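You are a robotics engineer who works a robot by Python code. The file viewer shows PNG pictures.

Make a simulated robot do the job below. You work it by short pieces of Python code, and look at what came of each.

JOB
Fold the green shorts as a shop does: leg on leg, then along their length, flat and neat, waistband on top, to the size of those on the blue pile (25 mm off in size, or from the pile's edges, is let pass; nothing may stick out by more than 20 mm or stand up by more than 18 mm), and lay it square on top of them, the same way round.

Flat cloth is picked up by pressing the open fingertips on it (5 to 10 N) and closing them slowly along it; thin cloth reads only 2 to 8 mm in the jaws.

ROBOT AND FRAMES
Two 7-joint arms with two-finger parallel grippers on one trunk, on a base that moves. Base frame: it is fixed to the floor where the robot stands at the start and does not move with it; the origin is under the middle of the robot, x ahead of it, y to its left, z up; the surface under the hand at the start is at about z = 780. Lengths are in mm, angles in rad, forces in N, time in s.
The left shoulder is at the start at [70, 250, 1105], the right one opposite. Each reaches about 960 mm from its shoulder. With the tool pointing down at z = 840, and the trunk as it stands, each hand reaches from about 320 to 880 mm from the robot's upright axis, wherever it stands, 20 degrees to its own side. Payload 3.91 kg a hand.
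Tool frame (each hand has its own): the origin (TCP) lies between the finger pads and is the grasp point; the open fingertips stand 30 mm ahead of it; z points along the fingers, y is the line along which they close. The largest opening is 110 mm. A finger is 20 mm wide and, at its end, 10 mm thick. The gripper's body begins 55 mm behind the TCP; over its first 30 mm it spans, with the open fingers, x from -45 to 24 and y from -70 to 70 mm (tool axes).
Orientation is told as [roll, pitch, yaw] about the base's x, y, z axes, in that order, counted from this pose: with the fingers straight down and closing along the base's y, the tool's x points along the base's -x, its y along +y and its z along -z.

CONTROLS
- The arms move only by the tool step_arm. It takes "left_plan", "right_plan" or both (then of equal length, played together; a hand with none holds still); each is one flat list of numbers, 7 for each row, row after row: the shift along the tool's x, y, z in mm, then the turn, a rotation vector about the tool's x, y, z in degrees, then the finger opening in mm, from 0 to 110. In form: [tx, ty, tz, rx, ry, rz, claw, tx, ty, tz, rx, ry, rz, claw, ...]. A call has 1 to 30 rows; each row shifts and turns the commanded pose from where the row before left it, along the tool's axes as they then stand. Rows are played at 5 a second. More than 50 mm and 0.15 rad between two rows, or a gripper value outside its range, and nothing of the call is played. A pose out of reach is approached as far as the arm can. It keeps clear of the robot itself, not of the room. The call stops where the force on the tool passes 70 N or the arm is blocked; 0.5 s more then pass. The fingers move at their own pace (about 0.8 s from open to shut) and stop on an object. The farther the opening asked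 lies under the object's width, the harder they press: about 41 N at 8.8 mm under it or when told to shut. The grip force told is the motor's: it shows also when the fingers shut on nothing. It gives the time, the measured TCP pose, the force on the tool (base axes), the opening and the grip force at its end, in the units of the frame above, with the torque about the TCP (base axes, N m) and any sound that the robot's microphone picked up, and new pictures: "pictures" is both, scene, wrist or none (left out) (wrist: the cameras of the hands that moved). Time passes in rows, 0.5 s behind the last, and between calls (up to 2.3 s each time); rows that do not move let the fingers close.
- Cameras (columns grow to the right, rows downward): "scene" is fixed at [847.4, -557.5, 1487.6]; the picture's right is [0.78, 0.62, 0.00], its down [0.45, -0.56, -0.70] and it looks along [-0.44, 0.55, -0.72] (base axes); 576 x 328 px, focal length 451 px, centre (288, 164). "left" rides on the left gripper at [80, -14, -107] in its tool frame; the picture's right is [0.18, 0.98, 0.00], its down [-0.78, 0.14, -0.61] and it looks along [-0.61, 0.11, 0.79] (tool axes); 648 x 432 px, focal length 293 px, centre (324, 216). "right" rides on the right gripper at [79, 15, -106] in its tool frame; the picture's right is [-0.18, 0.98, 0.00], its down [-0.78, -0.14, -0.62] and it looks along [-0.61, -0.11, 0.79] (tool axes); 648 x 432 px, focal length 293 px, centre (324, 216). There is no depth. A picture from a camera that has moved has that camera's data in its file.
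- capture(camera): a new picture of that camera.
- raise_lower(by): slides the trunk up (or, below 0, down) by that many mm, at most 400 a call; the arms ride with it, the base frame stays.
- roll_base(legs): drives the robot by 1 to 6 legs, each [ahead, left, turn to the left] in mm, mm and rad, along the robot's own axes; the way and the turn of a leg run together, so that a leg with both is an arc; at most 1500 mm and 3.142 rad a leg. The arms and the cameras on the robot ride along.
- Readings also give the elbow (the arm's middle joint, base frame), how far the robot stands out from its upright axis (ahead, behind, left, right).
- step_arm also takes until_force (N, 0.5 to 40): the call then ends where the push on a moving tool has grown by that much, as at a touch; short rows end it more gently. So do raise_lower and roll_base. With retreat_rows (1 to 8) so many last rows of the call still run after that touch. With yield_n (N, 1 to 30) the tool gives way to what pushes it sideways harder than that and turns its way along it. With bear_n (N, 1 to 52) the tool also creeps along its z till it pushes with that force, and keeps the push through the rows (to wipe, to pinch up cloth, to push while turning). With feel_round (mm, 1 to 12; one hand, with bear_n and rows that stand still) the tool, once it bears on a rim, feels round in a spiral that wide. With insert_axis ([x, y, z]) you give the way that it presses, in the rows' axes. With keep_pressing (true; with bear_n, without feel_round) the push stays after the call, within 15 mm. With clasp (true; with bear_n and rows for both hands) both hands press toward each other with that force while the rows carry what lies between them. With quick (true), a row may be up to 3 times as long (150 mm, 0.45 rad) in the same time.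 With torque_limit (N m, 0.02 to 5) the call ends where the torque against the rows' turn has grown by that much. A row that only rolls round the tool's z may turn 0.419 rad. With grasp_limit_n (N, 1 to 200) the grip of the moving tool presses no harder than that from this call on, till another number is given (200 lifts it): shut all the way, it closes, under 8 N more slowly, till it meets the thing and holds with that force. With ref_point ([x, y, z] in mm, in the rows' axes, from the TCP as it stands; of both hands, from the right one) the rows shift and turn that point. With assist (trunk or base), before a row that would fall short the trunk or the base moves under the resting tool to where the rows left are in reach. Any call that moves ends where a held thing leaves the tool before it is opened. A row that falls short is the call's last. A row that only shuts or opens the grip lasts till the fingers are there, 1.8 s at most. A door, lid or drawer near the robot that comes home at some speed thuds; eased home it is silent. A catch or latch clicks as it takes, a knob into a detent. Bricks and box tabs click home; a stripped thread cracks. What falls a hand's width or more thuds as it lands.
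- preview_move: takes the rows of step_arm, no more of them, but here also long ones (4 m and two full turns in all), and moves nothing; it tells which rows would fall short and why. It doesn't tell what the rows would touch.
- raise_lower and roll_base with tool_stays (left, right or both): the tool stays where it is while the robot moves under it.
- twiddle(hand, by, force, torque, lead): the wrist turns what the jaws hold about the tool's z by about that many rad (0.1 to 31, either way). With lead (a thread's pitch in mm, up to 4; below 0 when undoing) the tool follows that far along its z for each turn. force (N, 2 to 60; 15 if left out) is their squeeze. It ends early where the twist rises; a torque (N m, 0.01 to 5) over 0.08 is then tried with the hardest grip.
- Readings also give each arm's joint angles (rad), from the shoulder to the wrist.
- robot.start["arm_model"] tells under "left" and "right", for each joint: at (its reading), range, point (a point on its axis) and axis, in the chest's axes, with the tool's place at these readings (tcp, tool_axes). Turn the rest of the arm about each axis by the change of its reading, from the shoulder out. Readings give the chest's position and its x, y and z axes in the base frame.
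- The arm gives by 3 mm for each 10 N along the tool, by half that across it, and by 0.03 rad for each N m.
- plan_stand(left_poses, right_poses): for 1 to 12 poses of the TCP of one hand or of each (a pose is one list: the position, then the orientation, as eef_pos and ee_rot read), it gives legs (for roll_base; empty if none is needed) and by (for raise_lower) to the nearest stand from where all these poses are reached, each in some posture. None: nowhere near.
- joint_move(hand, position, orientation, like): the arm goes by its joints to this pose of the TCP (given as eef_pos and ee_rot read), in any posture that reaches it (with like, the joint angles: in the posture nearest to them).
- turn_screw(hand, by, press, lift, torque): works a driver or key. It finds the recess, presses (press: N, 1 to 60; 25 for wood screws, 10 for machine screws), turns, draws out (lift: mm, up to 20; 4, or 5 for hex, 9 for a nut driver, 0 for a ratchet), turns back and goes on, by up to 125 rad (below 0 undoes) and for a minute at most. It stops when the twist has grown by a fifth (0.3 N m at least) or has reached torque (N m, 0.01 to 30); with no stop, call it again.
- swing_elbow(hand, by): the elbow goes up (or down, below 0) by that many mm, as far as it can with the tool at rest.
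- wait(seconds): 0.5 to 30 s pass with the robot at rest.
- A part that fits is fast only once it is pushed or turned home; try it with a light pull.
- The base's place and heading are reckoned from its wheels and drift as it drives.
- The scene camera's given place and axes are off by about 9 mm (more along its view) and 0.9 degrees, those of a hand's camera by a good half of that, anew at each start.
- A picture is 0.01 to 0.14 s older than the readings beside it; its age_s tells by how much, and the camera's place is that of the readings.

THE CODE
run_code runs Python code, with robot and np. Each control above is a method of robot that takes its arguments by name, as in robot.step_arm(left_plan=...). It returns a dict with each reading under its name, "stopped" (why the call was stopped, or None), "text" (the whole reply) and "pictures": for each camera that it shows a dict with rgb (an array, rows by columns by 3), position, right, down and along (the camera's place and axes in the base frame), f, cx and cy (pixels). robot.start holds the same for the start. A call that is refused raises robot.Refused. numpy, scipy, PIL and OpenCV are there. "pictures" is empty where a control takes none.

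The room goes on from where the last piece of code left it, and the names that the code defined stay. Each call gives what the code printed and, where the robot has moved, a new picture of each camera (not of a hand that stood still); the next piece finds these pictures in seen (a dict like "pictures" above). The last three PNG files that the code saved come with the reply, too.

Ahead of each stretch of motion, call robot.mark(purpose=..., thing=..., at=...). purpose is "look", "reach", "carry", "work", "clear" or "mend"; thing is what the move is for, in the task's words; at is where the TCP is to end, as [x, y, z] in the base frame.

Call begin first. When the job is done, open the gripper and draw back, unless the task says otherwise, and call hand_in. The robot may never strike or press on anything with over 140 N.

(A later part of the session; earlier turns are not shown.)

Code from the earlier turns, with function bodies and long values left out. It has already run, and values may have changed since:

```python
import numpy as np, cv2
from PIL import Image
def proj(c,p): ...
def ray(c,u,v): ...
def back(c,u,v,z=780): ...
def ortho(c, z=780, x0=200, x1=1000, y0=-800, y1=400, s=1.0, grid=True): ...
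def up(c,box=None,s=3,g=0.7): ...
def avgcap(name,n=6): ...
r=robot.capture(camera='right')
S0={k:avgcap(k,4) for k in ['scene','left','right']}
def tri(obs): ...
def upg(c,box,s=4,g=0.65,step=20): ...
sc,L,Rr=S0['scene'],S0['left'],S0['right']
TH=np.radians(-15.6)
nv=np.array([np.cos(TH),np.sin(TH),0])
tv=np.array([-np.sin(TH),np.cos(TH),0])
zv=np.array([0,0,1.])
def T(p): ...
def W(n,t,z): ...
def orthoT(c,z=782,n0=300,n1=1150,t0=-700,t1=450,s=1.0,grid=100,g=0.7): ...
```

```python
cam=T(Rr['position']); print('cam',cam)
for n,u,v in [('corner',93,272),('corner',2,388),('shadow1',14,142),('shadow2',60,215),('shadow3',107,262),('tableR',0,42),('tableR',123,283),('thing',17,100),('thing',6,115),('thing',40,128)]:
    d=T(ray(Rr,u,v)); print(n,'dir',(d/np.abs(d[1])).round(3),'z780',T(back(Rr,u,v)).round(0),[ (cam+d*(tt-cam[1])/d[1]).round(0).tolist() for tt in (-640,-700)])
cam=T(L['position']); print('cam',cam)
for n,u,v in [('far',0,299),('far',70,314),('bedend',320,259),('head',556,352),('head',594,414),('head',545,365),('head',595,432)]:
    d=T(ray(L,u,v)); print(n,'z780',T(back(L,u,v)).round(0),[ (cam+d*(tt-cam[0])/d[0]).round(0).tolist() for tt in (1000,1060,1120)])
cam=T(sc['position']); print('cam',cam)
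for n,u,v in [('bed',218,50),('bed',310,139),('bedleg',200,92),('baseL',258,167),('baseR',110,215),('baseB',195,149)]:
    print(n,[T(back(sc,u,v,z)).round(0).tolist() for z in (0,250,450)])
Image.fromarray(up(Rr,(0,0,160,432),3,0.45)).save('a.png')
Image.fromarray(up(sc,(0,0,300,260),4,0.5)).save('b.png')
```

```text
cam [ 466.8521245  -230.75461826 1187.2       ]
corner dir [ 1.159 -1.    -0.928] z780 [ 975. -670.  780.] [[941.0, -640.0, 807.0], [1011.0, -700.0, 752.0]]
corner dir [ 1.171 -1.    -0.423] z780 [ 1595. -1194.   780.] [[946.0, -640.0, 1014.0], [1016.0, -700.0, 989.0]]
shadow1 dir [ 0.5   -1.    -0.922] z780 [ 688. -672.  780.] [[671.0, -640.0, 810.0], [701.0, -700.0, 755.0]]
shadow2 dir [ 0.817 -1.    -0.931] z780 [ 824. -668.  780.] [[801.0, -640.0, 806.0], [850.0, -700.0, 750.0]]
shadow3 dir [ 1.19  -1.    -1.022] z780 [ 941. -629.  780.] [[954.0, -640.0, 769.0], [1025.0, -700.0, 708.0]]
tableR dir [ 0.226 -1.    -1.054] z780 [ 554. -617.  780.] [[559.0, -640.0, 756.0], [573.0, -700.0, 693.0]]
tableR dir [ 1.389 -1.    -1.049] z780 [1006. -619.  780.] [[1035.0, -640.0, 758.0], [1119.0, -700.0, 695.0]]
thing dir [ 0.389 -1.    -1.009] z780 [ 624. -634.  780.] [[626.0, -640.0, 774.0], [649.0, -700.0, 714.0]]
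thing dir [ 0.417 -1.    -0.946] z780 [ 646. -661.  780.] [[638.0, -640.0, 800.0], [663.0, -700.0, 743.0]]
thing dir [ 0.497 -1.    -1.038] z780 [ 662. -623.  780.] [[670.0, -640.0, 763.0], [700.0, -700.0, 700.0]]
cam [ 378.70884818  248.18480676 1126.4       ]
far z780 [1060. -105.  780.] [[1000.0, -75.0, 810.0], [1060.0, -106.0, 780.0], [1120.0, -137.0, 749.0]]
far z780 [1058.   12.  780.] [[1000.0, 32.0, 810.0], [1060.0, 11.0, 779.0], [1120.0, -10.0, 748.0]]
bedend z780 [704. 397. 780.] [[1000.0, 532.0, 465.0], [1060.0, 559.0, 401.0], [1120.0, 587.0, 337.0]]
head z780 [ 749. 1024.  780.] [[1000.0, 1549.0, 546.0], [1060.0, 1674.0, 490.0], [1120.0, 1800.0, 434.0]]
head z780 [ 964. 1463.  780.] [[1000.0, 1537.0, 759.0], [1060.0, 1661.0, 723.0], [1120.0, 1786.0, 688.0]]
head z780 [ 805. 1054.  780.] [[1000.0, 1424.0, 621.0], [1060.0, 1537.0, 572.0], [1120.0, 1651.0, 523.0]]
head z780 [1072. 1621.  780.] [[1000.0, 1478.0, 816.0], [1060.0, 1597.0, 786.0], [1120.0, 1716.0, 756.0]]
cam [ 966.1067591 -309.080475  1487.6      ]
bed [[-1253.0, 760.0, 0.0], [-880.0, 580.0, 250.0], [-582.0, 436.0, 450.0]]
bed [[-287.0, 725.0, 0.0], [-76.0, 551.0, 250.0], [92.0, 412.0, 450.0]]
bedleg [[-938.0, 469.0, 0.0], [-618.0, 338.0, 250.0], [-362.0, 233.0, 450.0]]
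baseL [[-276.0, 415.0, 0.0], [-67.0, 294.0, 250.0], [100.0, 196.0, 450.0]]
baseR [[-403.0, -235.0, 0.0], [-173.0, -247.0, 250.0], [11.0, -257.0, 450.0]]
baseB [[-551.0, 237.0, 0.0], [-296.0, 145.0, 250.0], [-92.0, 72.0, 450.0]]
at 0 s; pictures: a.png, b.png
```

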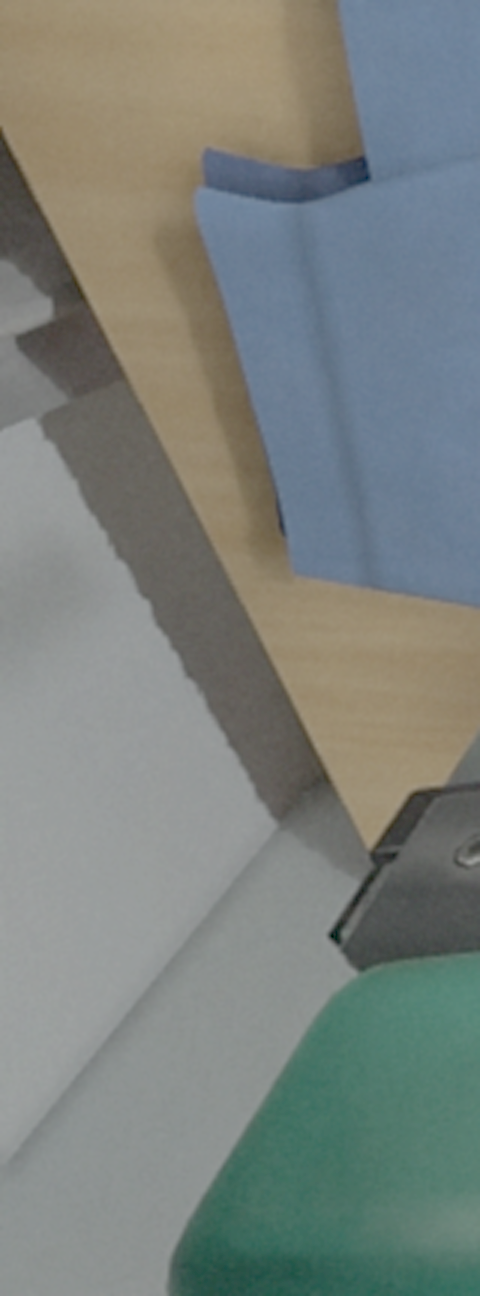

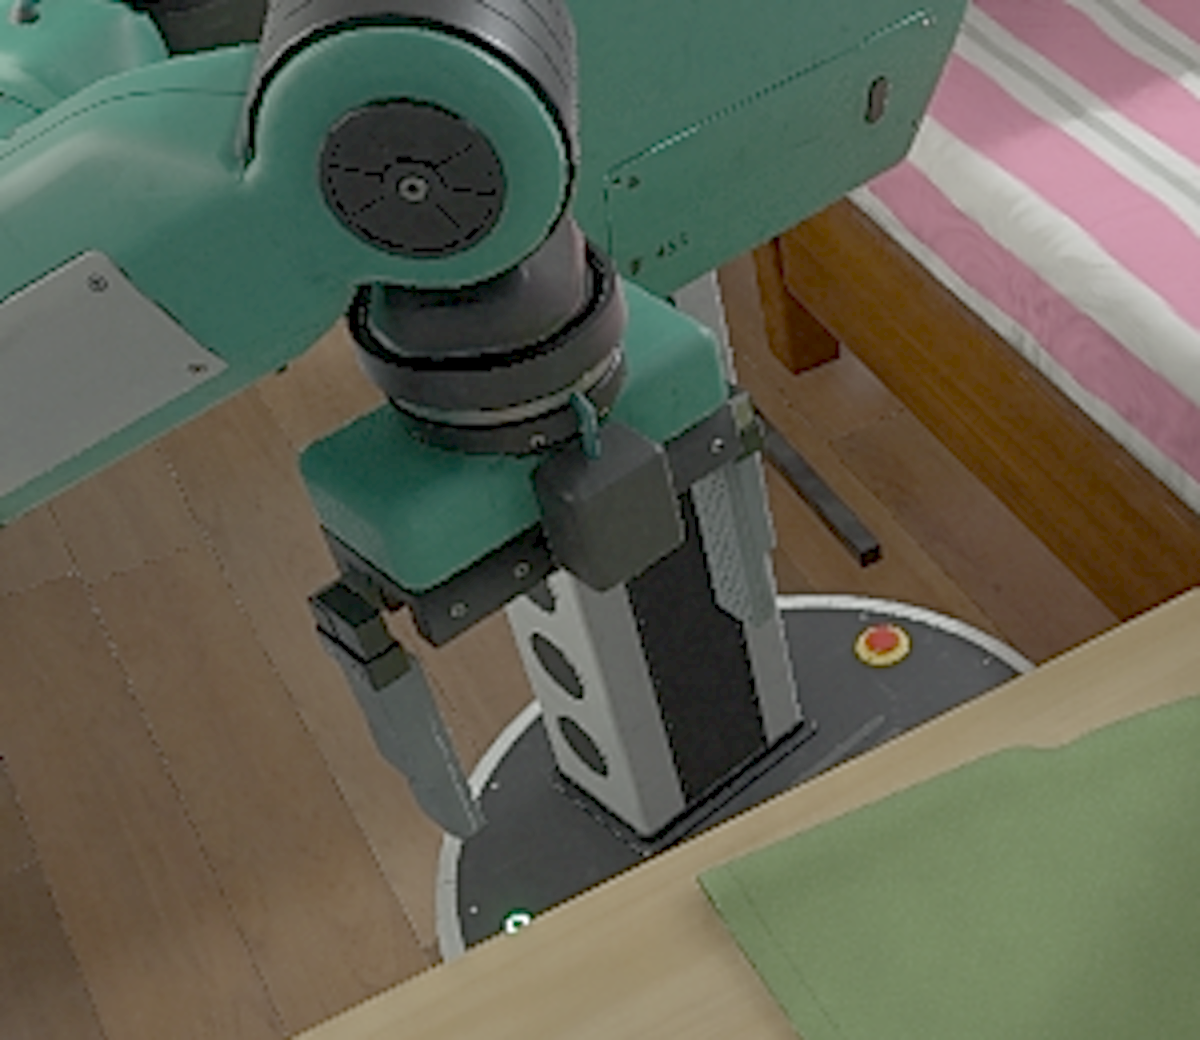

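```python
from scipy.spatial.transform import Rotation as Ro, Slerp
from scipy.optimize import least_squares
R0=np.diag([-1.,1,-1])
def RofE(e): return Ro.from_euler('xyz',e).as_matrix()@R0
def EofR(R): return Ro.from_matrix(R@R0).as_euler('xyz')
RT=Ro.from_euler('z',TH).as_matrix()
def Rt(away=0,yaw=0,left=0):
    # yaw about vertical (deg), then lean: fingers point away from robot (+n) / to the left (+t)
    return RT@Ro.from_euler('x',np.radians(left)).as_matrix()@Ro.from_euler('y',-np.radians(away)).as_matrix()@Ro.from_euler('z',np.radians(yaw)).as_matrix()@R0
def tip2tcp(tip,R): return W(*tip)-30*R[:,2]
AM=robot.start['arm_model']
def fk(h,q):
    m=AM[h]; R=np.eye(3); p=np.zeros(3); pts=[]
    for i in range(7):
        a=np.array(m['axis'][i]); a=a/np.linalg.norm(a); c=np.array(m['point'][i]); pts.append(R@c+p)
        Ri=Ro.from_rotvec(a*(q[i]-m['at'][i])).as_matrix()
        p=R@(c-Ri@c)+p; R=R@Ri
    return R@np.array(m['tcp'])+p, R@np.array(m['tool_axes']).T, pts
def ik(h,p,R,base,q0,zc=1104.7,w=3.):
    Rb=Ro.from_euler('z',base[2]).as_matrix(); o=np.array([base[0],base[1],zc])+Rb@np.array([6,-2,0.])
    pl=Rb.T@(p-o); Rl=Rb.T@R; rg=np.array(AM[h]['range']); q0=np.clip(q0,rg[:,0]+1e-3,rg[:,1]-1e-3)
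    def f(q):
        a,b,_=fk(h,q); return np.r_[a-pl,300*Ro.from_matrix(b@Rl.T).as_rotvec(),w*(q-q0)]
    s=least_squares(f,q0,bounds=(rg[:,0],rg[:,1])); a,b,pts=fk(h,s.x)
    return s.x,np.linalg.norm(s.fun[:6]),T(Rb@pts[3]+o),T(Rb@pts[5]+o)
ST=dict(robot.start)
def Bs(n,t,hd=0): p=W(n,t,0); return (p[0],p[1],TH+np.radians(hd))
for h,seq in [('left',[((895,272,785),Rt(-15),Bs(170,30)),((840,272,900),Rt(5),Bs(170,30)),((590,272,900),Rt(5),Bs(-80,30)),((540,272,805),Rt(45),Bs(-80,30))]),
              ('right',[((1022,-145,783),Rt(20),Bs(170,30)),((850,-145,980),Rt(45),Bs(170,30)),((600,-145,980),Rt(45),Bs(-80,30)),((425,-145,805),Rt(75),Bs(-80,30))])]:
    q=np.array(ST[h+'_joint angles'])
    for tip,R,b in seq:
        q,e,el,wr=ik(h,tip2tcp(tip,R),R,b,q); print(h,tip,q.round(2),round(e,1),el.round(0),wr.round(0))
print(robot.plan_stand(left_poses=[list(tip2tcp((895,272,785),Rt(-15)))+list(EofR(Rt(-15)))],right_poses=[list(tip2tcp((1022,-145,783),Rt(20)))+list(EofR(Rt(20)))]))
print(Bs(170,30))
```

```text
left (895, 272, 785) [ 1.3   0.38 -1.27  0.85  1.37 -1.79  0.45] 0.1 [ 608.  410. 1011.] [952. 272. 998.]
left (840, 272, 900) [ 1.32  0.68 -1.16  1.55  1.3  -1.75  0.79] 0.0 [ 556.  517. 1034.] [ 821.  272. 1119.]
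left (590, 272, 900) [ 1.32  0.68 -1.16  1.55  1.3  -1.75  0.79] 0.0 [ 306.  517. 1034.] [ 571.  272. 1119.]
left (540, 272, 805) [ 0.91  0.94 -1.21  2.1   0.44 -1.26  1.19] 0.1 [196. 591. 958.] [385. 272. 961.]
right (1022, -145, 783) [ 1.35  0.3  -1.43  0.85 -1.97  1.19 -2.55] 0.1 [ 622. -320. 1024.] [ 947. -145.  990.]
right (850, -145, 980) [ 1.41  0.74 -1.29  1.97 -2.34  1.47 -1.97] 0.1 [ 547. -477. 1062.] [ 694. -145. 1136.]
right (600, -145, 980) [ 1.41  0.74 -1.29  1.97 -2.34  1.47 -1.97] 0.0 [ 297. -477. 1062.] [ 444. -145. 1136.]
right (425, -145, 805) [ 1.75  0.17 -2.57  2.34 -2.86  1.88 -0.5 ] 59.5 [ 385. -276. 1162.] [216. -86. 892.]
{'stopped': None, 'text': 'legs: [[375.0, -150.0, 0.0]]\nby: 0.0', 'legs': [[375.0, -150.0, 0.0]], 'by': 0.0, 'pictures': {}}
(np.float64(171.80523097405987), np.float64(-16.821492500665425), np.float64(-0.2722713633111154))
at 0 s; pictures: scene
```

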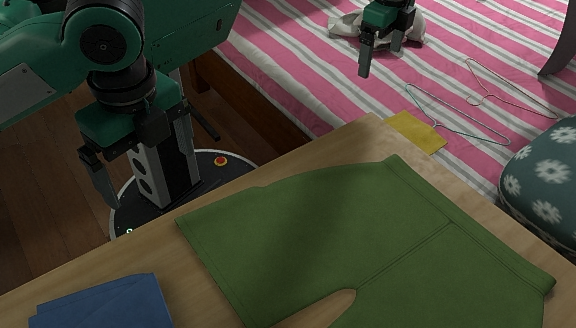

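```python
def scan(h,seq,q=None,n=6,zc=1104.7,verbose=True):
    q=np.array(ST[h+'_joint angles']) if q is None else q
    prev=None;worst=0
    for tip,R,b in seq:
        p=tip2tcp(tip,R)
        if prev is None: steps=[(p,R,b)]
        else:
            sl=Slerp([0,1],Ro.from_matrix([prev[1],R]))
            steps=[(prev[0]+(p-prev[0])*s,sl(s).as_matrix(),tuple(np.array(prev[2])+(np.array(b)-np.array(prev[2]))*s)) for s in np.linspace(0,1,n+1)[1:]]
        for pp,RR,bb in steps:
            q,e,el,wr=ik(h,pp,RR,bb,q,zc); worst=max(worst,e)
        prev=(p,R,b)
        if verbose: print(h,tip,q.round(2),round(e,1),el.round(0),wr.round(0))
    return q,worst,el,wr
for bn in (-60,-120,-180):
  for bt in (30,-30):
    for a in (50,60,75):
        q,w,el,wr=scan('right',[((1022,-145,783),Rt(20),Bs(170,30)),((850,-145,980),Rt(35),Bs(170,30)),((850-170+bn,-145,980),Rt(35),Bs(bn,bt)),((425,-145,805),Rt(a),Bs(bn,bt))],verbose=False)
        print(bn,bt,a,q.round(2),round(w,1),el.round(0))
```

```text
-60 30 50 [ 1.84  0.52 -2.5   2.45 -2.86  1.41 -0.8 ] 1.2 [ 356. -409. 1186.]
-60 30 60 [ 1.84  0.32 -2.57  2.44 -2.86  1.61 -0.61] 26.8 [ 386. -335. 1192.]
-60 30 75 [ 1.73  0.15 -2.57  2.38 -2.86  1.95 -0.48] 58.7 [ 407. -269. 1151.]
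-60 -30 50 [ 1.42  0.59 -2.01  2.39 -2.86  1.64 -1.18] 0.1 [ 349. -489. 1047.]
-60 -30 60 [ 1.78  0.2  -2.51  2.38 -2.86  1.66 -0.58] 0.2 [ 400. -351. 1174.]
-60 -30 75 [ 1.71  0.03 -2.57  2.32 -2.86  1.96 -0.44] 25.6 [ 411. -281. 1144.]
-120 30 50 [ 1.47  0.8  -2.    2.3  -2.86  1.38 -1.32] 0.4 [ 243. -494. 1069.]
-120 30 60 [ 1.89  0.37 -2.57  2.3  -2.86  1.42 -0.68] 23.6 [ 315. -354. 1209.]
-120 30 75 [ 1.8   0.2  -2.57  2.26 -2.86  1.75 -0.55] 60.7 [ 340. -289. 1178.]
-120 -30 50 [ 1.28  0.66 -1.78  2.25 -2.86  1.53 -1.41] 0.1 [ 266. -510. 1009.]
-120 -30 60 [ 1.83  0.26 -2.51  2.26 -2.86  1.48 -0.65] 0.2 [ 333. -372. 1191.]
-120 -30 75 [ 1.77  0.07 -2.57  2.21 -2.86  1.77 -0.49] 29.9 [ 347. -299. 1171.]
-180 30 50 [ 1.15  0.82 -1.57  2.14 -2.85  1.34 -1.64] 0.1 [ 156. -499.  990.]
-180 30 60 [ 1.91  0.39 -2.57  2.15 -2.86  1.25 -0.74] 18.6 [ 251. -362. 1215.]
-180 30 75 [ 1.83  0.23 -2.57  2.12 -2.86  1.56 -0.61] 60.9 [ 274. -302. 1192.]
-180 -30 50 [ 1.2   0.65 -1.62  2.09 -2.84  1.43 -1.57] 0.1 [ 199. -509.  987.]
-180 -30 60 [ 1.82  0.32 -2.46  2.11 -2.86  1.33 -0.77] 0.3 [ 267. -395. 1186.]
-180 -30 75 [ 1.81  0.1  -2.57  2.07 -2.86  1.59 -0.55] 32.8 [ 283. -312. 1185.]
at 0 s; pictures: none, as the robot has not moved
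```

```python
Image.fromarray(upg(L,(310,0,440,80),9,0.5,10)).save('a.png')
print([T(back(L,u,v,z)).round(0) for u,v in [(341,7),(355,17)] for z in (780,700,400,0)])
Image.fromarray(upg(sc,(220,80,400,190),7,0.45,10)).save('b.png')
```

```text
[array([383., 270., 780.]), array([384., 275., 700.]), array([387., 293., 400.]), array([392., 318.,   0.]), array([384., 286., 780.]), array([385., 294., 700.]), array([390., 327., 400.]), array([396., 370.,   0.])]
at 0 s; pictures: a.png, b.png
```

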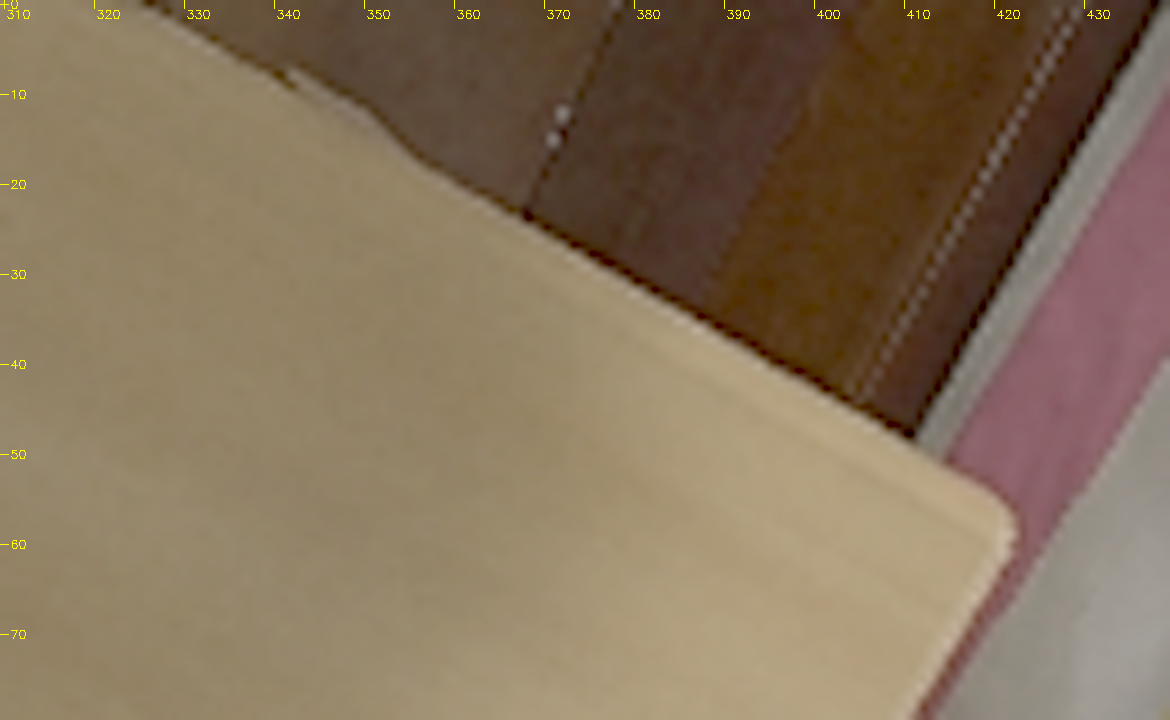

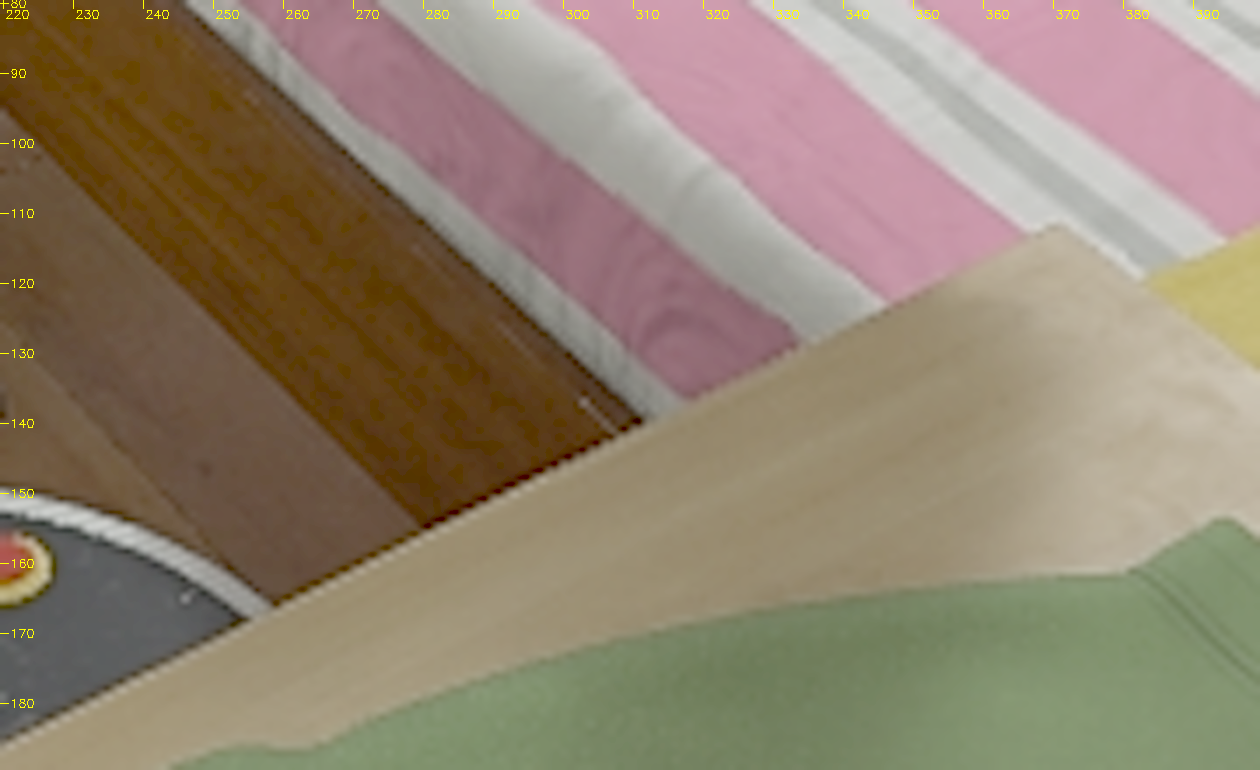

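```python
def upd(r):
    for k,v in r.items():
        if k not in('pictures',): ST[k]=v
    return r
def leg_to(n,t,hd=0):
    x,y,h=ST['robot x, y, heading']; b=Bs(n,t,hd); th=b[2]-h
    D=Ro.from_euler('z',-(h+th/2)).apply([b[0]-x,b[1]-y,0])/(np.sinc(th/2/np.pi))
    return [float(D[0]),float(D[1]),float(th)]
def pose(h): return np.array(ST[h+'_eef_pos'],float),RofE(ST[h+'_ee_rot'])
def tipT(h):
    p,R=pose(h); return T(p+30*R[:,2])
def show():
    x,y,hd=ST['robot x, y, heading']
    print('t',ST['clock'],'stopped',ST['stopped'],'base',T([x,y,0]).round(0)[:2],round(np.degrees(hd-TH),1),'chest z',ST['chest position'][2])
    for h in('left','right'):
        p,R=pose(h)
        print(h,'tip',tipT(h).round(1),'rot',np.degrees(Ro.from_matrix(RT.T@R@R0).as_euler('xyz')).round(1),'F',T(ST[h+'_force']).round(1),'w',ST[h+'_width'],'g',ST[h+'_grip_force'],'elbow',T(ST[h+'_elbow']).round(0),'q',np.round(ST[h+'_joint angles'],2))
lg=leg_to(172,65); print(lg)
robot.mark(purpose='reach',thing='far leg of the green shorts',at=[float(v) for v in W(1020,-140,812)])
r=upd(robot.roll_base(legs=[lg])); print(r['text']); show()
```

```text
[181.80494854967603, 40.22059978262968, -0.2692713633111154]
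clock: 1.7
left_eef_pos: [710.7, 32.1, 1019.9]
left_ee_rot: [0.005, 0.005, -0.265]
left_force: [-0.3, 0.4, 0.2]
left_wrist_torque: [-0.05, -0.04, -0.01]
left_width: 110.0
left_grip_force: 0.0
left_joint angles: [1.382, 0.621, -1.042, 1.969, 1.59, -2.018, 1.304]
left_elbow: [688.1, 367.0, 1052.1]
right_eef_pos: [538.0, -454.0, 1082.9]
right_ee_rot: [-0.002, -0.002, -0.264]
right_force: [-0.1, -0.1, 0.0]
right_wrist_torque: [0.0, -0.01, 0.0]
right_width: 110.0
right_grip_force: 0.0
right_joint angles: [1.548, 1.169, -1.052, 2.03, -1.351, 2.016, -2.229]
right_elbow: [259.1, -637.0, 1110.9]
trunk travel left (down, up): [-540.0, 400.0]
robot x, y, heading: [182.4, 15.5, -0.254]
stands out: [560.0, 290.0, 550.0, 690.0]
chest position: [182.8, 13.9, 1104.7]
chest axes: [[0.967, -0.2549, -0.0021], [0.255, 0.967, 0.0009], [0.0018, -0.0014, 1.0]]
t 1.7 stopped None base [172.  64.] 1.0 chest z 1104.7
left tip [675.7 222.2 989.9] rot [0.3 0.3 0.4] F [-0.4  0.3  0.2] w 110.0 g 0.0 elbow [ 564.  539. 1052.] q [ 1.38  0.62 -1.04  1.97  1.59 -2.02  1.3 ]
right tip [ 640.3 -292.7 1052.9] rot [-0.1 -0.1  0.5] F [-0.1 -0.1  0. ] w 110.0 g 0.0 elbow [ 421. -544. 1111.] q [ 1.55  1.17 -1.05  2.03 -1.35  2.02 -2.23]
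at 2 s; pictures: scene, right, left
```

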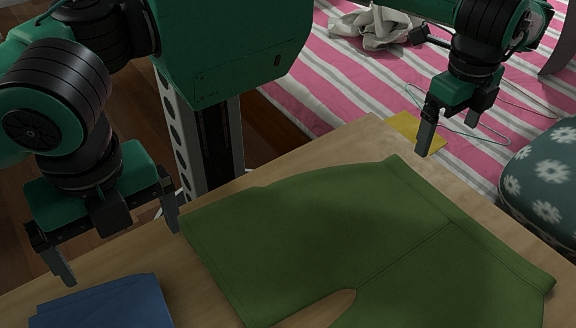

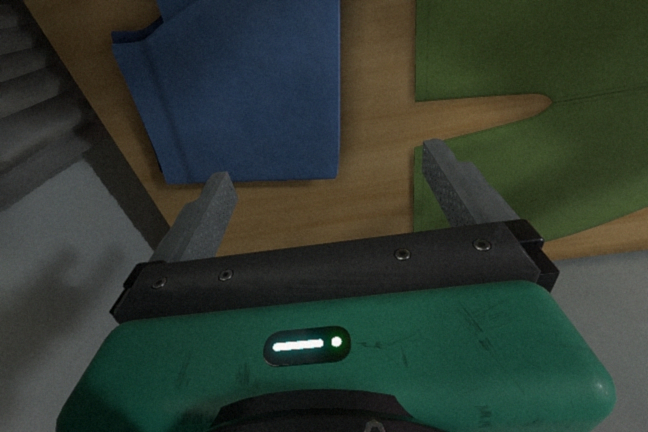

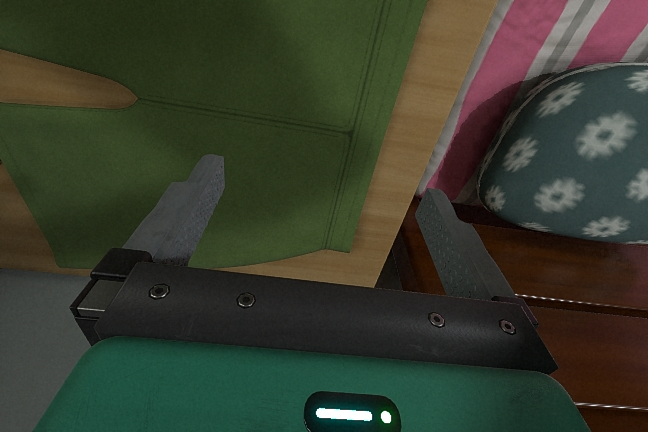

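```python
S1={k:avgcap(k,6) for k in ['scene','left','right']}
Image.fromarray(up(S1['right'],None,2.2,0.45)).save('a.png')
Image.fromarray(orthoT(S1['left'],783)).save('b.png')
Image.fromarray(orthoT(S1['right'],783,g=0.5)).save('c.png')
```

```text
at 2 s; pictures: a.png, b.png, c.png
```

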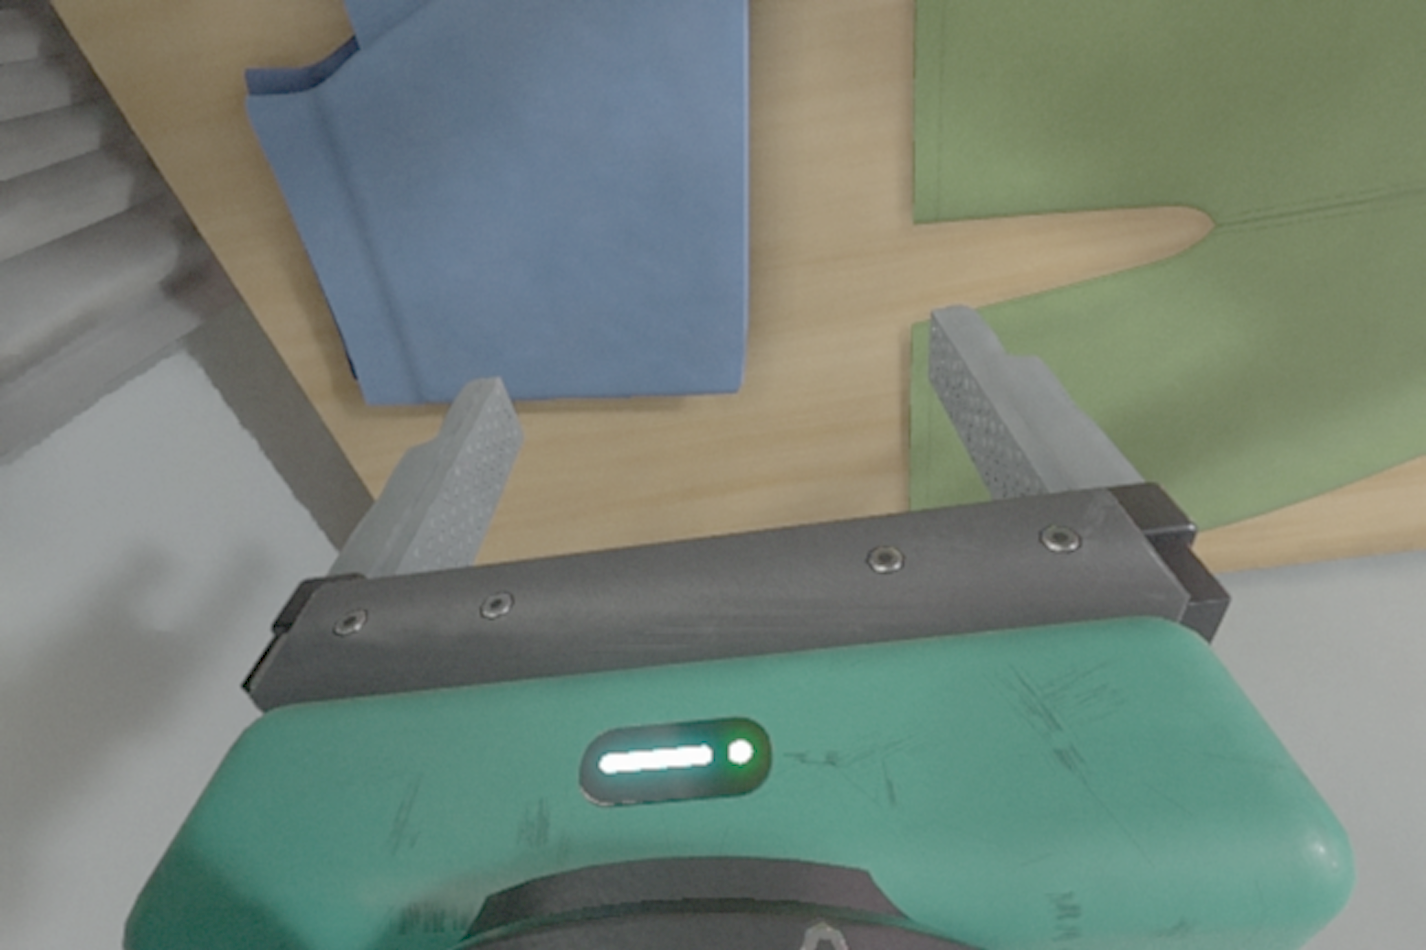

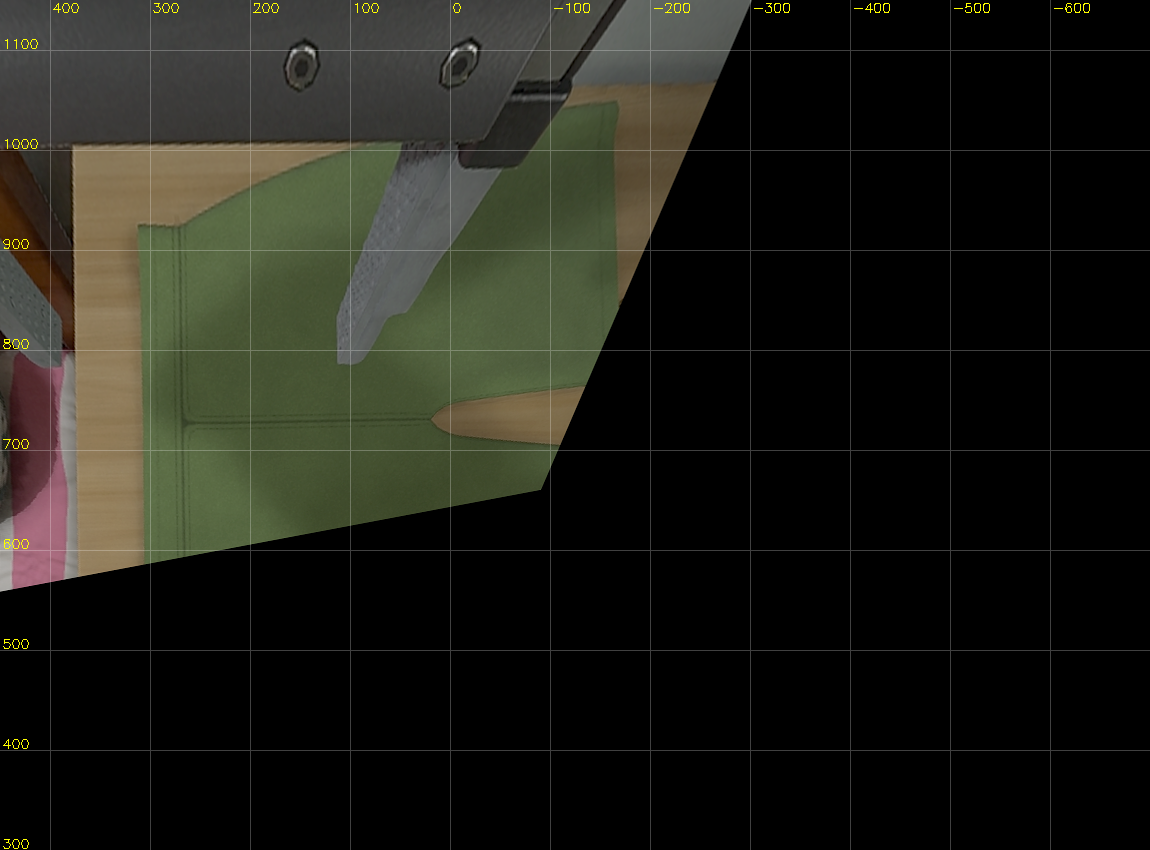

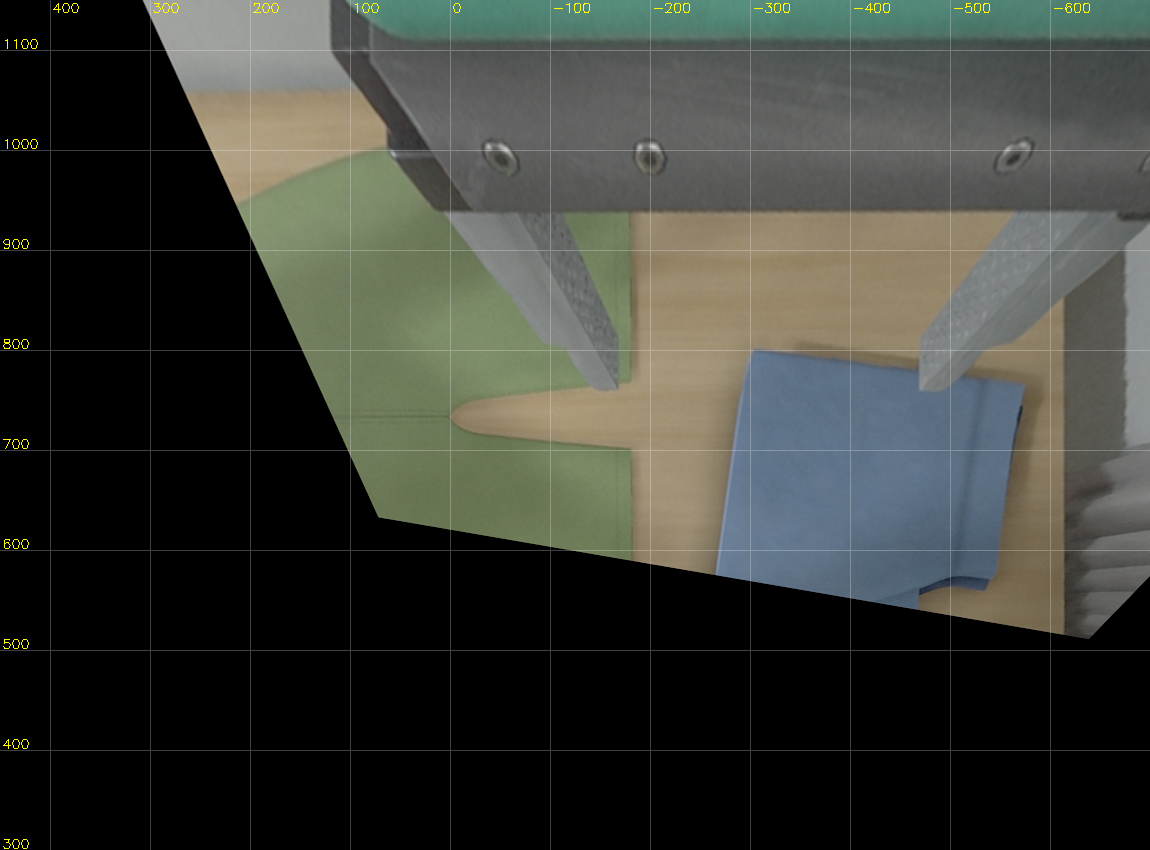

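```python
def crops(items,hw=14,s=8,cols=6,g=0.5):
    tiles=[]
    for c,u,v in items:
        M=np.array([[s,0,-(u-hw)*s],[0,s,-(v-hw)*s]],float)
        im=cv2.warpAffine(np.ascontiguousarray(c['rgb']),M,(2*hw*s,2*hw*s),flags=cv2.INTER_CUBIC).astype(float)
        lo,hi=np.percentile(im,0.5),np.percentile(im,99.8); im=(np.clip((im-lo)/(hi-lo+1e-6),0,1)**0.8*255).astype(np.uint8)
        cv2.circle(im,(hw*s,hw*s),2,(255,0,0),-1); cv2.putText(im,f'{u:.1f},{v:.1f}',(2,12),0,0.45,(255,255,0),1)
        tiles.append(im)
    while len(tiles)%cols: tiles.append(np.zeros_like(tiles[0]))
    return np.vstack([np.hstack(tiles[i:i+cols]) for i in range(0,len(tiles),cols)])
L1,R1=S1['left'],S1['right']
it=[(L1,350,133),(L1,138,98),(L1,349,252),(L1,326,249),(L1,58,266),(R1,552,101.5),(R1,415,101),(R1,414,147),(R1,336,177.5),(R1,166,183.5),(R1,112,43),(R1,163,22),
(Rr,264,220),(Rr,97.5,190.5),(Rr,65.5,63),(Rr,123.5,59.5),(Rr,14,140),(R1,83,157)]
for h,c in(('left',L1),('right',R1)):
    p,R=pose(h)
    for y in(-55,55):
        for x in(10,-10):
            uv=proj(c,p+R@np.array([x,y,30.])); print(h,x,y,uv.round(1)); it.append((c,*uv))
Image.fromarray(crops(it)).save('a.png')
```

```text
left 10 -55 [218.2 143. ]
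left -10 -55 [219.7 177.3]
left 10 55 [426.7 177.3]
left -10 55 [413.3 206.7]
right 10 -55 [220.  178.3]
right -10 -55 [233.6 208. ]
right 10 55 [431.3 144. ]
right -10 55 [429.6 178.6]
at 2 s; pictures: a.png
```

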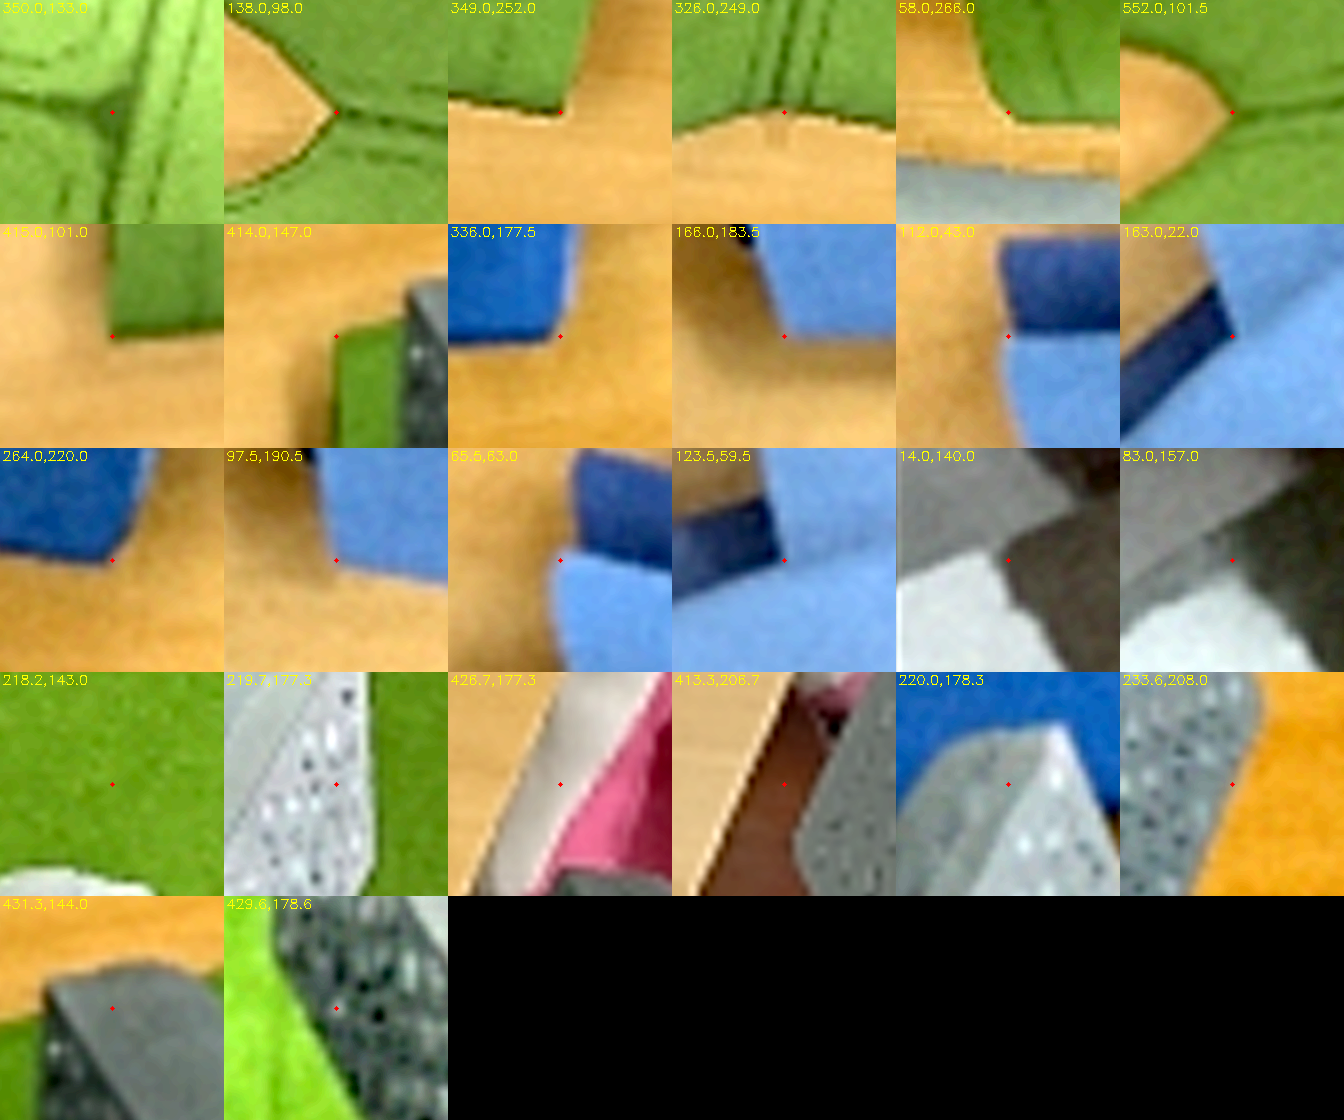

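```python
def camR(c): 
    M=np.array([c['right'],c['down'],c['along']],float).T; U,_,V=np.linalg.svd(M); return U@V
def adj(c,m,b=None):
    # m: mount error in camera axes (3 shift, 3 rotvec); b: (dx,dy,dth,px,py) odometry error
    R=camR(c); p=np.array(c['position'],float)+R@m[:3]; R=R@Ro.from_rotvec(m[3:6]).as_matrix()
    if b is not None:
        Rz=Ro.from_euler('z',b[2]).as_matrix(); o=np.array([b[3],b[4],0]); p=Rz@(p-o)+o+np.array([b[0],b[1],0]); R=Rz@R
    d=dict(c); d.update(position=p,right=R[:,0],down=R[:,1],along=R[:,2]); return d
OBS=[] # (camname, cam, stand, landmark, u, v, sigma)
def ob(cn,c,st,**k):
    for n,uv in k.items(): OBS.append((cn,c,st,n,uv[0],uv[1],uv[2] if len(uv)>2 else 0.6))
ob('scene',sc,0,T=(450,221.3),crotch=(355.3,289.5),wnl=(381,160.5,1.),wnt=(394.5,153,1.5),tc=(370,110.8,1.),wft=(555.5,281,2.5),wfl=(543,294.5,2),bfn=(153,272.5))
ob('left',L,0,T=(236,244),crotch=(61,188.5),wnl=(278.3,137,1.),wnt=(308.5,151,1.5),tc=(423.5,57,1.))
ob('right',Rr,0,T=(583,211.5),hin=(342,174.5),hif=(336.5,209),bfn=(293.7,41),bff=(264,220),bwf=(97.5,190.5),bwn=(65.5,62.5,1.2),bx=(123.5,59.5,1.),cur=(11.5,139,2))
ob('left',L1,1,T=(350,132.5),crotch=(138,98),wft=(349,252,2),wfl=(325.3,249,1.5))
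ob('right',R1,1,crotch=(552,101.5),hin=(414.5,101),hif=(414,147),bff=(335.5,178),bwf=(166,183.5),bwn=(111.5,42.5,1.2),bx=(163,22,1.),cur=(83,158,2))
FO={'left':[(1,-1,222.7,156),(-1,-1,224.3,186),(1,1,426.3,188),(-1,1,414.8,214)],'right':[(1,-1,226.3,171),(-1,-1,237.5,198.5),(1,1,423,141),(-1,1,421.5,171)]}
FP={h:(S1[h],)+pose(h) for h in('left','right')}
# table-edge observations: (cam name, cam, stand, edge, u, v)
EDG=[('left',L,0,'far',0,299),('left',L,0,'far',70,314),('left',L1,1,'far',58,273),('right',R1,1,'far',600,255)][:3]
ZP={'T':(4,2),'crotch':(3,2),'tc':(0,.5),'hin':(3,2),'hif':(3,2)}
STANDS={1:(182.4,15.5)}
def bundle(ztab=(780,4),verbose=True):
    names=sorted({o[3] for o in OBS}); ns=len(STANDS)
    X0=[]
    for n in names:
        oo=[(o[1],o[4],o[5]) for o in OBS if o[3]==n]
        X0.append(tri(oo)[0] if (len(oo)>1 and n not in ZP) else back(*oo[0],783))
    x0=np.r_[np.zeros(18),np.zeros(3*ns),[9,54.5,30,780],np.ravel(X0)]
    ci={'scene':0,'left':1,'right':2}; sk=sorted(STANDS)
    def un(x):
        M={k:x[6*i:6*i+6] for k,i in ci.items()}
        B={0:None}; B.update({s:np.r_[x[18+3*i:21+3*i],STANDS[s]] for i,s in enumerate(sk)})
        g=x[18+3*ns:22+3*ns]; X=dict(zip(names,x[22+3*ns:].reshape(-1,3))); return M,B,g,X
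    def f(x):
        M,B,g,X=un(x); r=[]
        for cn,c,st,n,u,v,s in OBS: r+=list((proj(adj(c,M[cn],B[st] if cn!='scene' else None),X[n])-[u,v])/(s*1.5))
        for h in FO:
            c,p,R=FP[h]; a=adj(c,M[h])
            for sx,sy,u,v in FO[h]: r+=list((proj(a,p+R@np.array([sx*g[0],sy*g[1],g[2]]))-[u,v])/1.0)
        for k in M:
            s=1 if k=='scene' else .6; r+=list(M[k][:3]/(6*s))+list(M[k][3:]/(0.011*s))
        for s in sk: r+=list(B[s][:3]/[5,5,0.008])
        r+=[(g[0]-9.5)/1,(g[1]-55)/1,(g[2]-30)/1,(g[3]-ztab[0])/ztab[1]]
        for n,(dz,s) in ZP.items():
            if n in X: r.append((X[n][2]-g[3]-dz)/s)
        return np.array(r)
    s=least_squares(f,x0,x_scale='jac'); M,B,g,X=un(s.x)
    if verbose:
        print('cost',s.cost,len(s.fun)-len(s.x),'g',g.round(1))
        for k in M: print(k,M[k][:3].round(1),np.degrees(M[k][3:]).round(2))
        for k in sk: print('stand',k,B[k][:2].round(1),np.degrees(B[k][2]).round(2))
        for n in names: print(n,T(X[n]).round(0),end='; ')
        print()
    return M,B,g,X
M,B,g,X=bundle()
l1=adj(L1,M['left'],B[1]); r1=adj(R1,M['right'],B[1]); s0=adj(sc,M['scene']); r0=adj(Rr,M['right'])
print('far hem corner',T(back(l1,57,266.5,g[3]+3)),'table far',T(back(l1,58,273,g[3])),'near hem',T(back(s0,174.5,219.3,g[3]+3)))
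d=T(ray(r0,93,272)); cam=T(r0['position']); print([ (cam+d*(tt-cam[1])/d[1]).round(0) for tt in(-740,-760,-800,T(X['cur'])[1])])
```

```text
cost 17.09714715215398 44 g [  9.1  54.2  30.2 774.9]
scene [ 2.2  4.1 -2.7] [-0.43  0.08 -0.5 ]
left [-0.7 -6.1 -0.5] [-0.3  -0.2  -0.13]
right [-1.2  6.8 -8. ] [ 0.66  0.63 -0.54]
stand 1 [ 0.9 -1.9] -0.38
T [728. 257. 779.]; bff [ 796. -304.  791.]; bfn [ 516. -262.  803.]; bwf [ 762. -575.  791.]; bwn [ 567. -537.  803.]; bx [ 558. -471.  795.]; crotch [731.  10. 778.]; cur [ 730. -763.  702.]; hif [ 769. -179.  778.]; hin [ 700. -179.  778.]; tc [382. 365. 775.]; wfl [923. 263. 783.]; wft [921. 302. 785.]; wnl [529. 257. 781.]; wnt [530. 298. 781.]; 
far hem corner [1052.24589432 -185.5501092   777.93412858] table far [1074.30023105 -193.4775296   774.93412858] near hem [ 414.1467545  -178.90328995  777.93412858]
[array([1069., -740.,  709.]), array([1092., -760.,  690.]), array([1140., -800.,  652.]), array([1095., -763.,  688.])]
at 2 s; pictures: none, as the robot has not moved
```

```python
def rows_from(h,poses,start=None):
    p,R=start or pose(h); out=[]
    for q,Q,w in poses:
        out+=list(R.T@(q-p))+list(np.degrees(Ro.from_matrix(R.T@Q).as_rotvec()))+[float(w)]; p,R=q,Q
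    return [float(v) for v in out]
def ease(n,a=0.25):
    # trapezoid speed profile
    u=(np.arange(n)+.5)/n; v=np.minimum(1,np.minimum(u,1-u)/a+0.15); return np.cumsum(v)/v.sum()
from scipy.interpolate import PchipInterpolator, CubicSpline
def path(h,keys,n,s=None,ks=None,w0=None):
    # keys: (tip in table frame, R, opening); smooth path of the fingertips from the present pose
    p,R=pose(h); tips=[tipT(h)]+[np.array(k[0],float) for k in keys]; Rs=[R]+[k[1] for k in keys]; ws=[min(110,ST[h+'_width']) if w0 is None else w0]+[k[2] for k in keys]
    if ks is None:
        d=np.r_[0,np.cumsum(np.linalg.norm(np.diff(tips,axis=0),axis=1)+1e-3)]; ks=d/d[-1]
    s=np.clip(ease(n) if s is None else s,0,1)
    f=PchipInterpolator(ks,np.array(tips)); sl=Slerp(ks,Ro.from_matrix(Rs)); out=[]
    for u in s:
        Q=sl(u).as_matrix(); out.append((tip2tcp(f(u),Q),Q,float(np.clip(np.interp(u,ks,ws),0,110))))
    return out
def chk(rows):
    a=np.array(rows).reshape(-1,7); return len(a),np.linalg.norm(a[:,:3],axis=1).max().round(1),np.radians(np.linalg.norm(a[:,3:6],axis=1).max()).round(3)
def go(l=None,r=None,preview=False,**kw):
    a={}
    if l is not None: a['left_plan']=rows_from('left',l)
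    if r is not None: a['right_plan']=rows_from('right',r)
    print({k:chk(v) for k,v in a.items()})
    if preview: print(robot.preview_move(**a)['text']); return
    res=upd(robot.step_arm(**a,**kw)); show()
    extra=[x for x in res['text'].split('\n') if not any(x.startswith(k) for k in('left_','right_','clock','trunk','robot x','stands','chest'))]
    if extra: print(extra)
    return res
def cam(h,n=4): return adj(avgcap(h,n),M[h])
l1=adj(L1,M['left']); print(T(back(l1,57,266.5,778)),T(back(l1,349,252,785)))
lp=path('left',[((900,268,845),Rt(-12),48)],14); rp=path('right',[((1015,-140,845),Rt(15),48)],14)
go(lp,rp,preview=True)
```

```text
[1052.45401403 -178.07257622  778.        ] [918.30589402 308.41405752 785.        ]
{'left_plan': (14, np.float64(24.1), np.float64(0.018)), 'right_plan': (14, np.float64(39.2), np.float64(0.023))}
every row is in reach
at 2 s; pictures: scene
```

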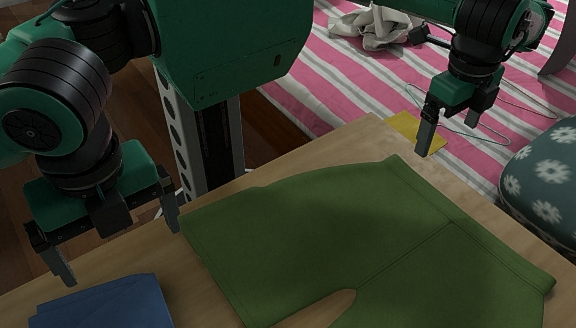

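```python
robot.mark(purpose='reach',thing='far leg of the green shorts (waistband and hem corners)',at=[float(v) for v in rp[-1][0]])
r=go(lp,rp)
```

```text
{'left_plan': (14, np.float64(24.1), np.float64(0.018)), 'right_plan': (14, np.float64(39.2), np.float64(0.023))}
t 6.0 stopped None base [171.  64.] 1.2 chest z 1105.0
left tip [901.6 268.5 844.7] rot [-0.1 12.1  0.2] F [-0.1 -0.1 -0.1] w 47.2 g 0.0 elbow [ 614.  441. 1069.] q [ 1.47  0.36 -1.47  0.92  1.56 -1.74  0.55]
right tip [1015.7 -139.2  845.1] rot [ -0.2 -14.9   0.3] F [-0.3  0.6  0. ] w 47.2 g 0.0 elbow [ 623. -306. 1063.] q [ 1.45  0.37 -1.43  0.89 -1.86  1.35 -2.61]
["left joints allow a turn about the tool's z of: [3.491, -2.443]", "right joints allow a turn about the tool's z of: [5.76, -0.349]"]
at 6 s; pictures: scene, right, left
```

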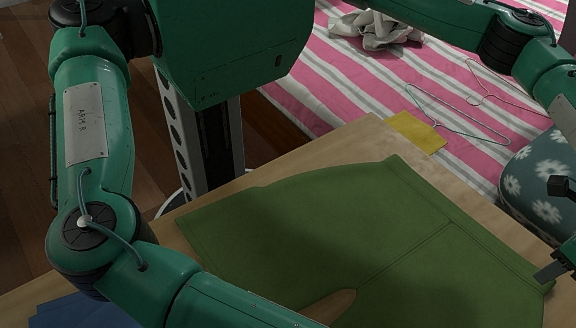

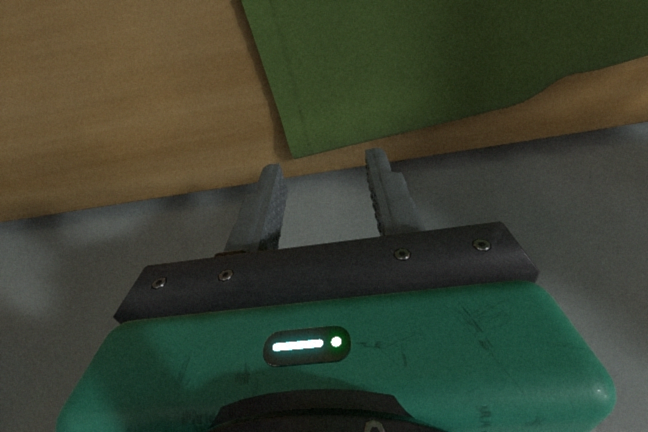

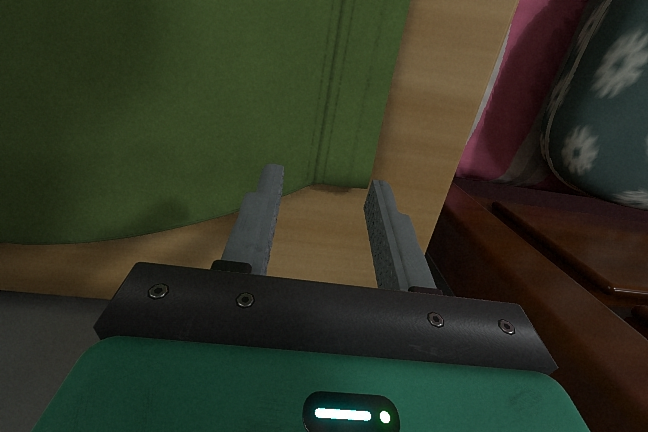

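```python
S2={k:avgcap(k,6) for k in ['scene','left','right']}
L2,R2=S2['left'],S2['right']
Image.fromarray(crops([(R2,293,158),(L2,366,188.5),(L2,316,183.5)],hw=24,s=8,cols=3)).save('a.png')
a=orthoT(adj(L2,M['left']),784,800,1100,130,400,3,20,0.5); b=orthoT(adj(R2,M['right']),779,800,1100,-280,-10,3,20,0.5)
Image.fromarray(np.hstack([a,b])).save('b.png')
Image.fromarray(up(S2['scene'],(440,180,576,328),6,0.5)).save('c.png')
```

```text
at 6 s; pictures: a.png, b.png, c.png
```

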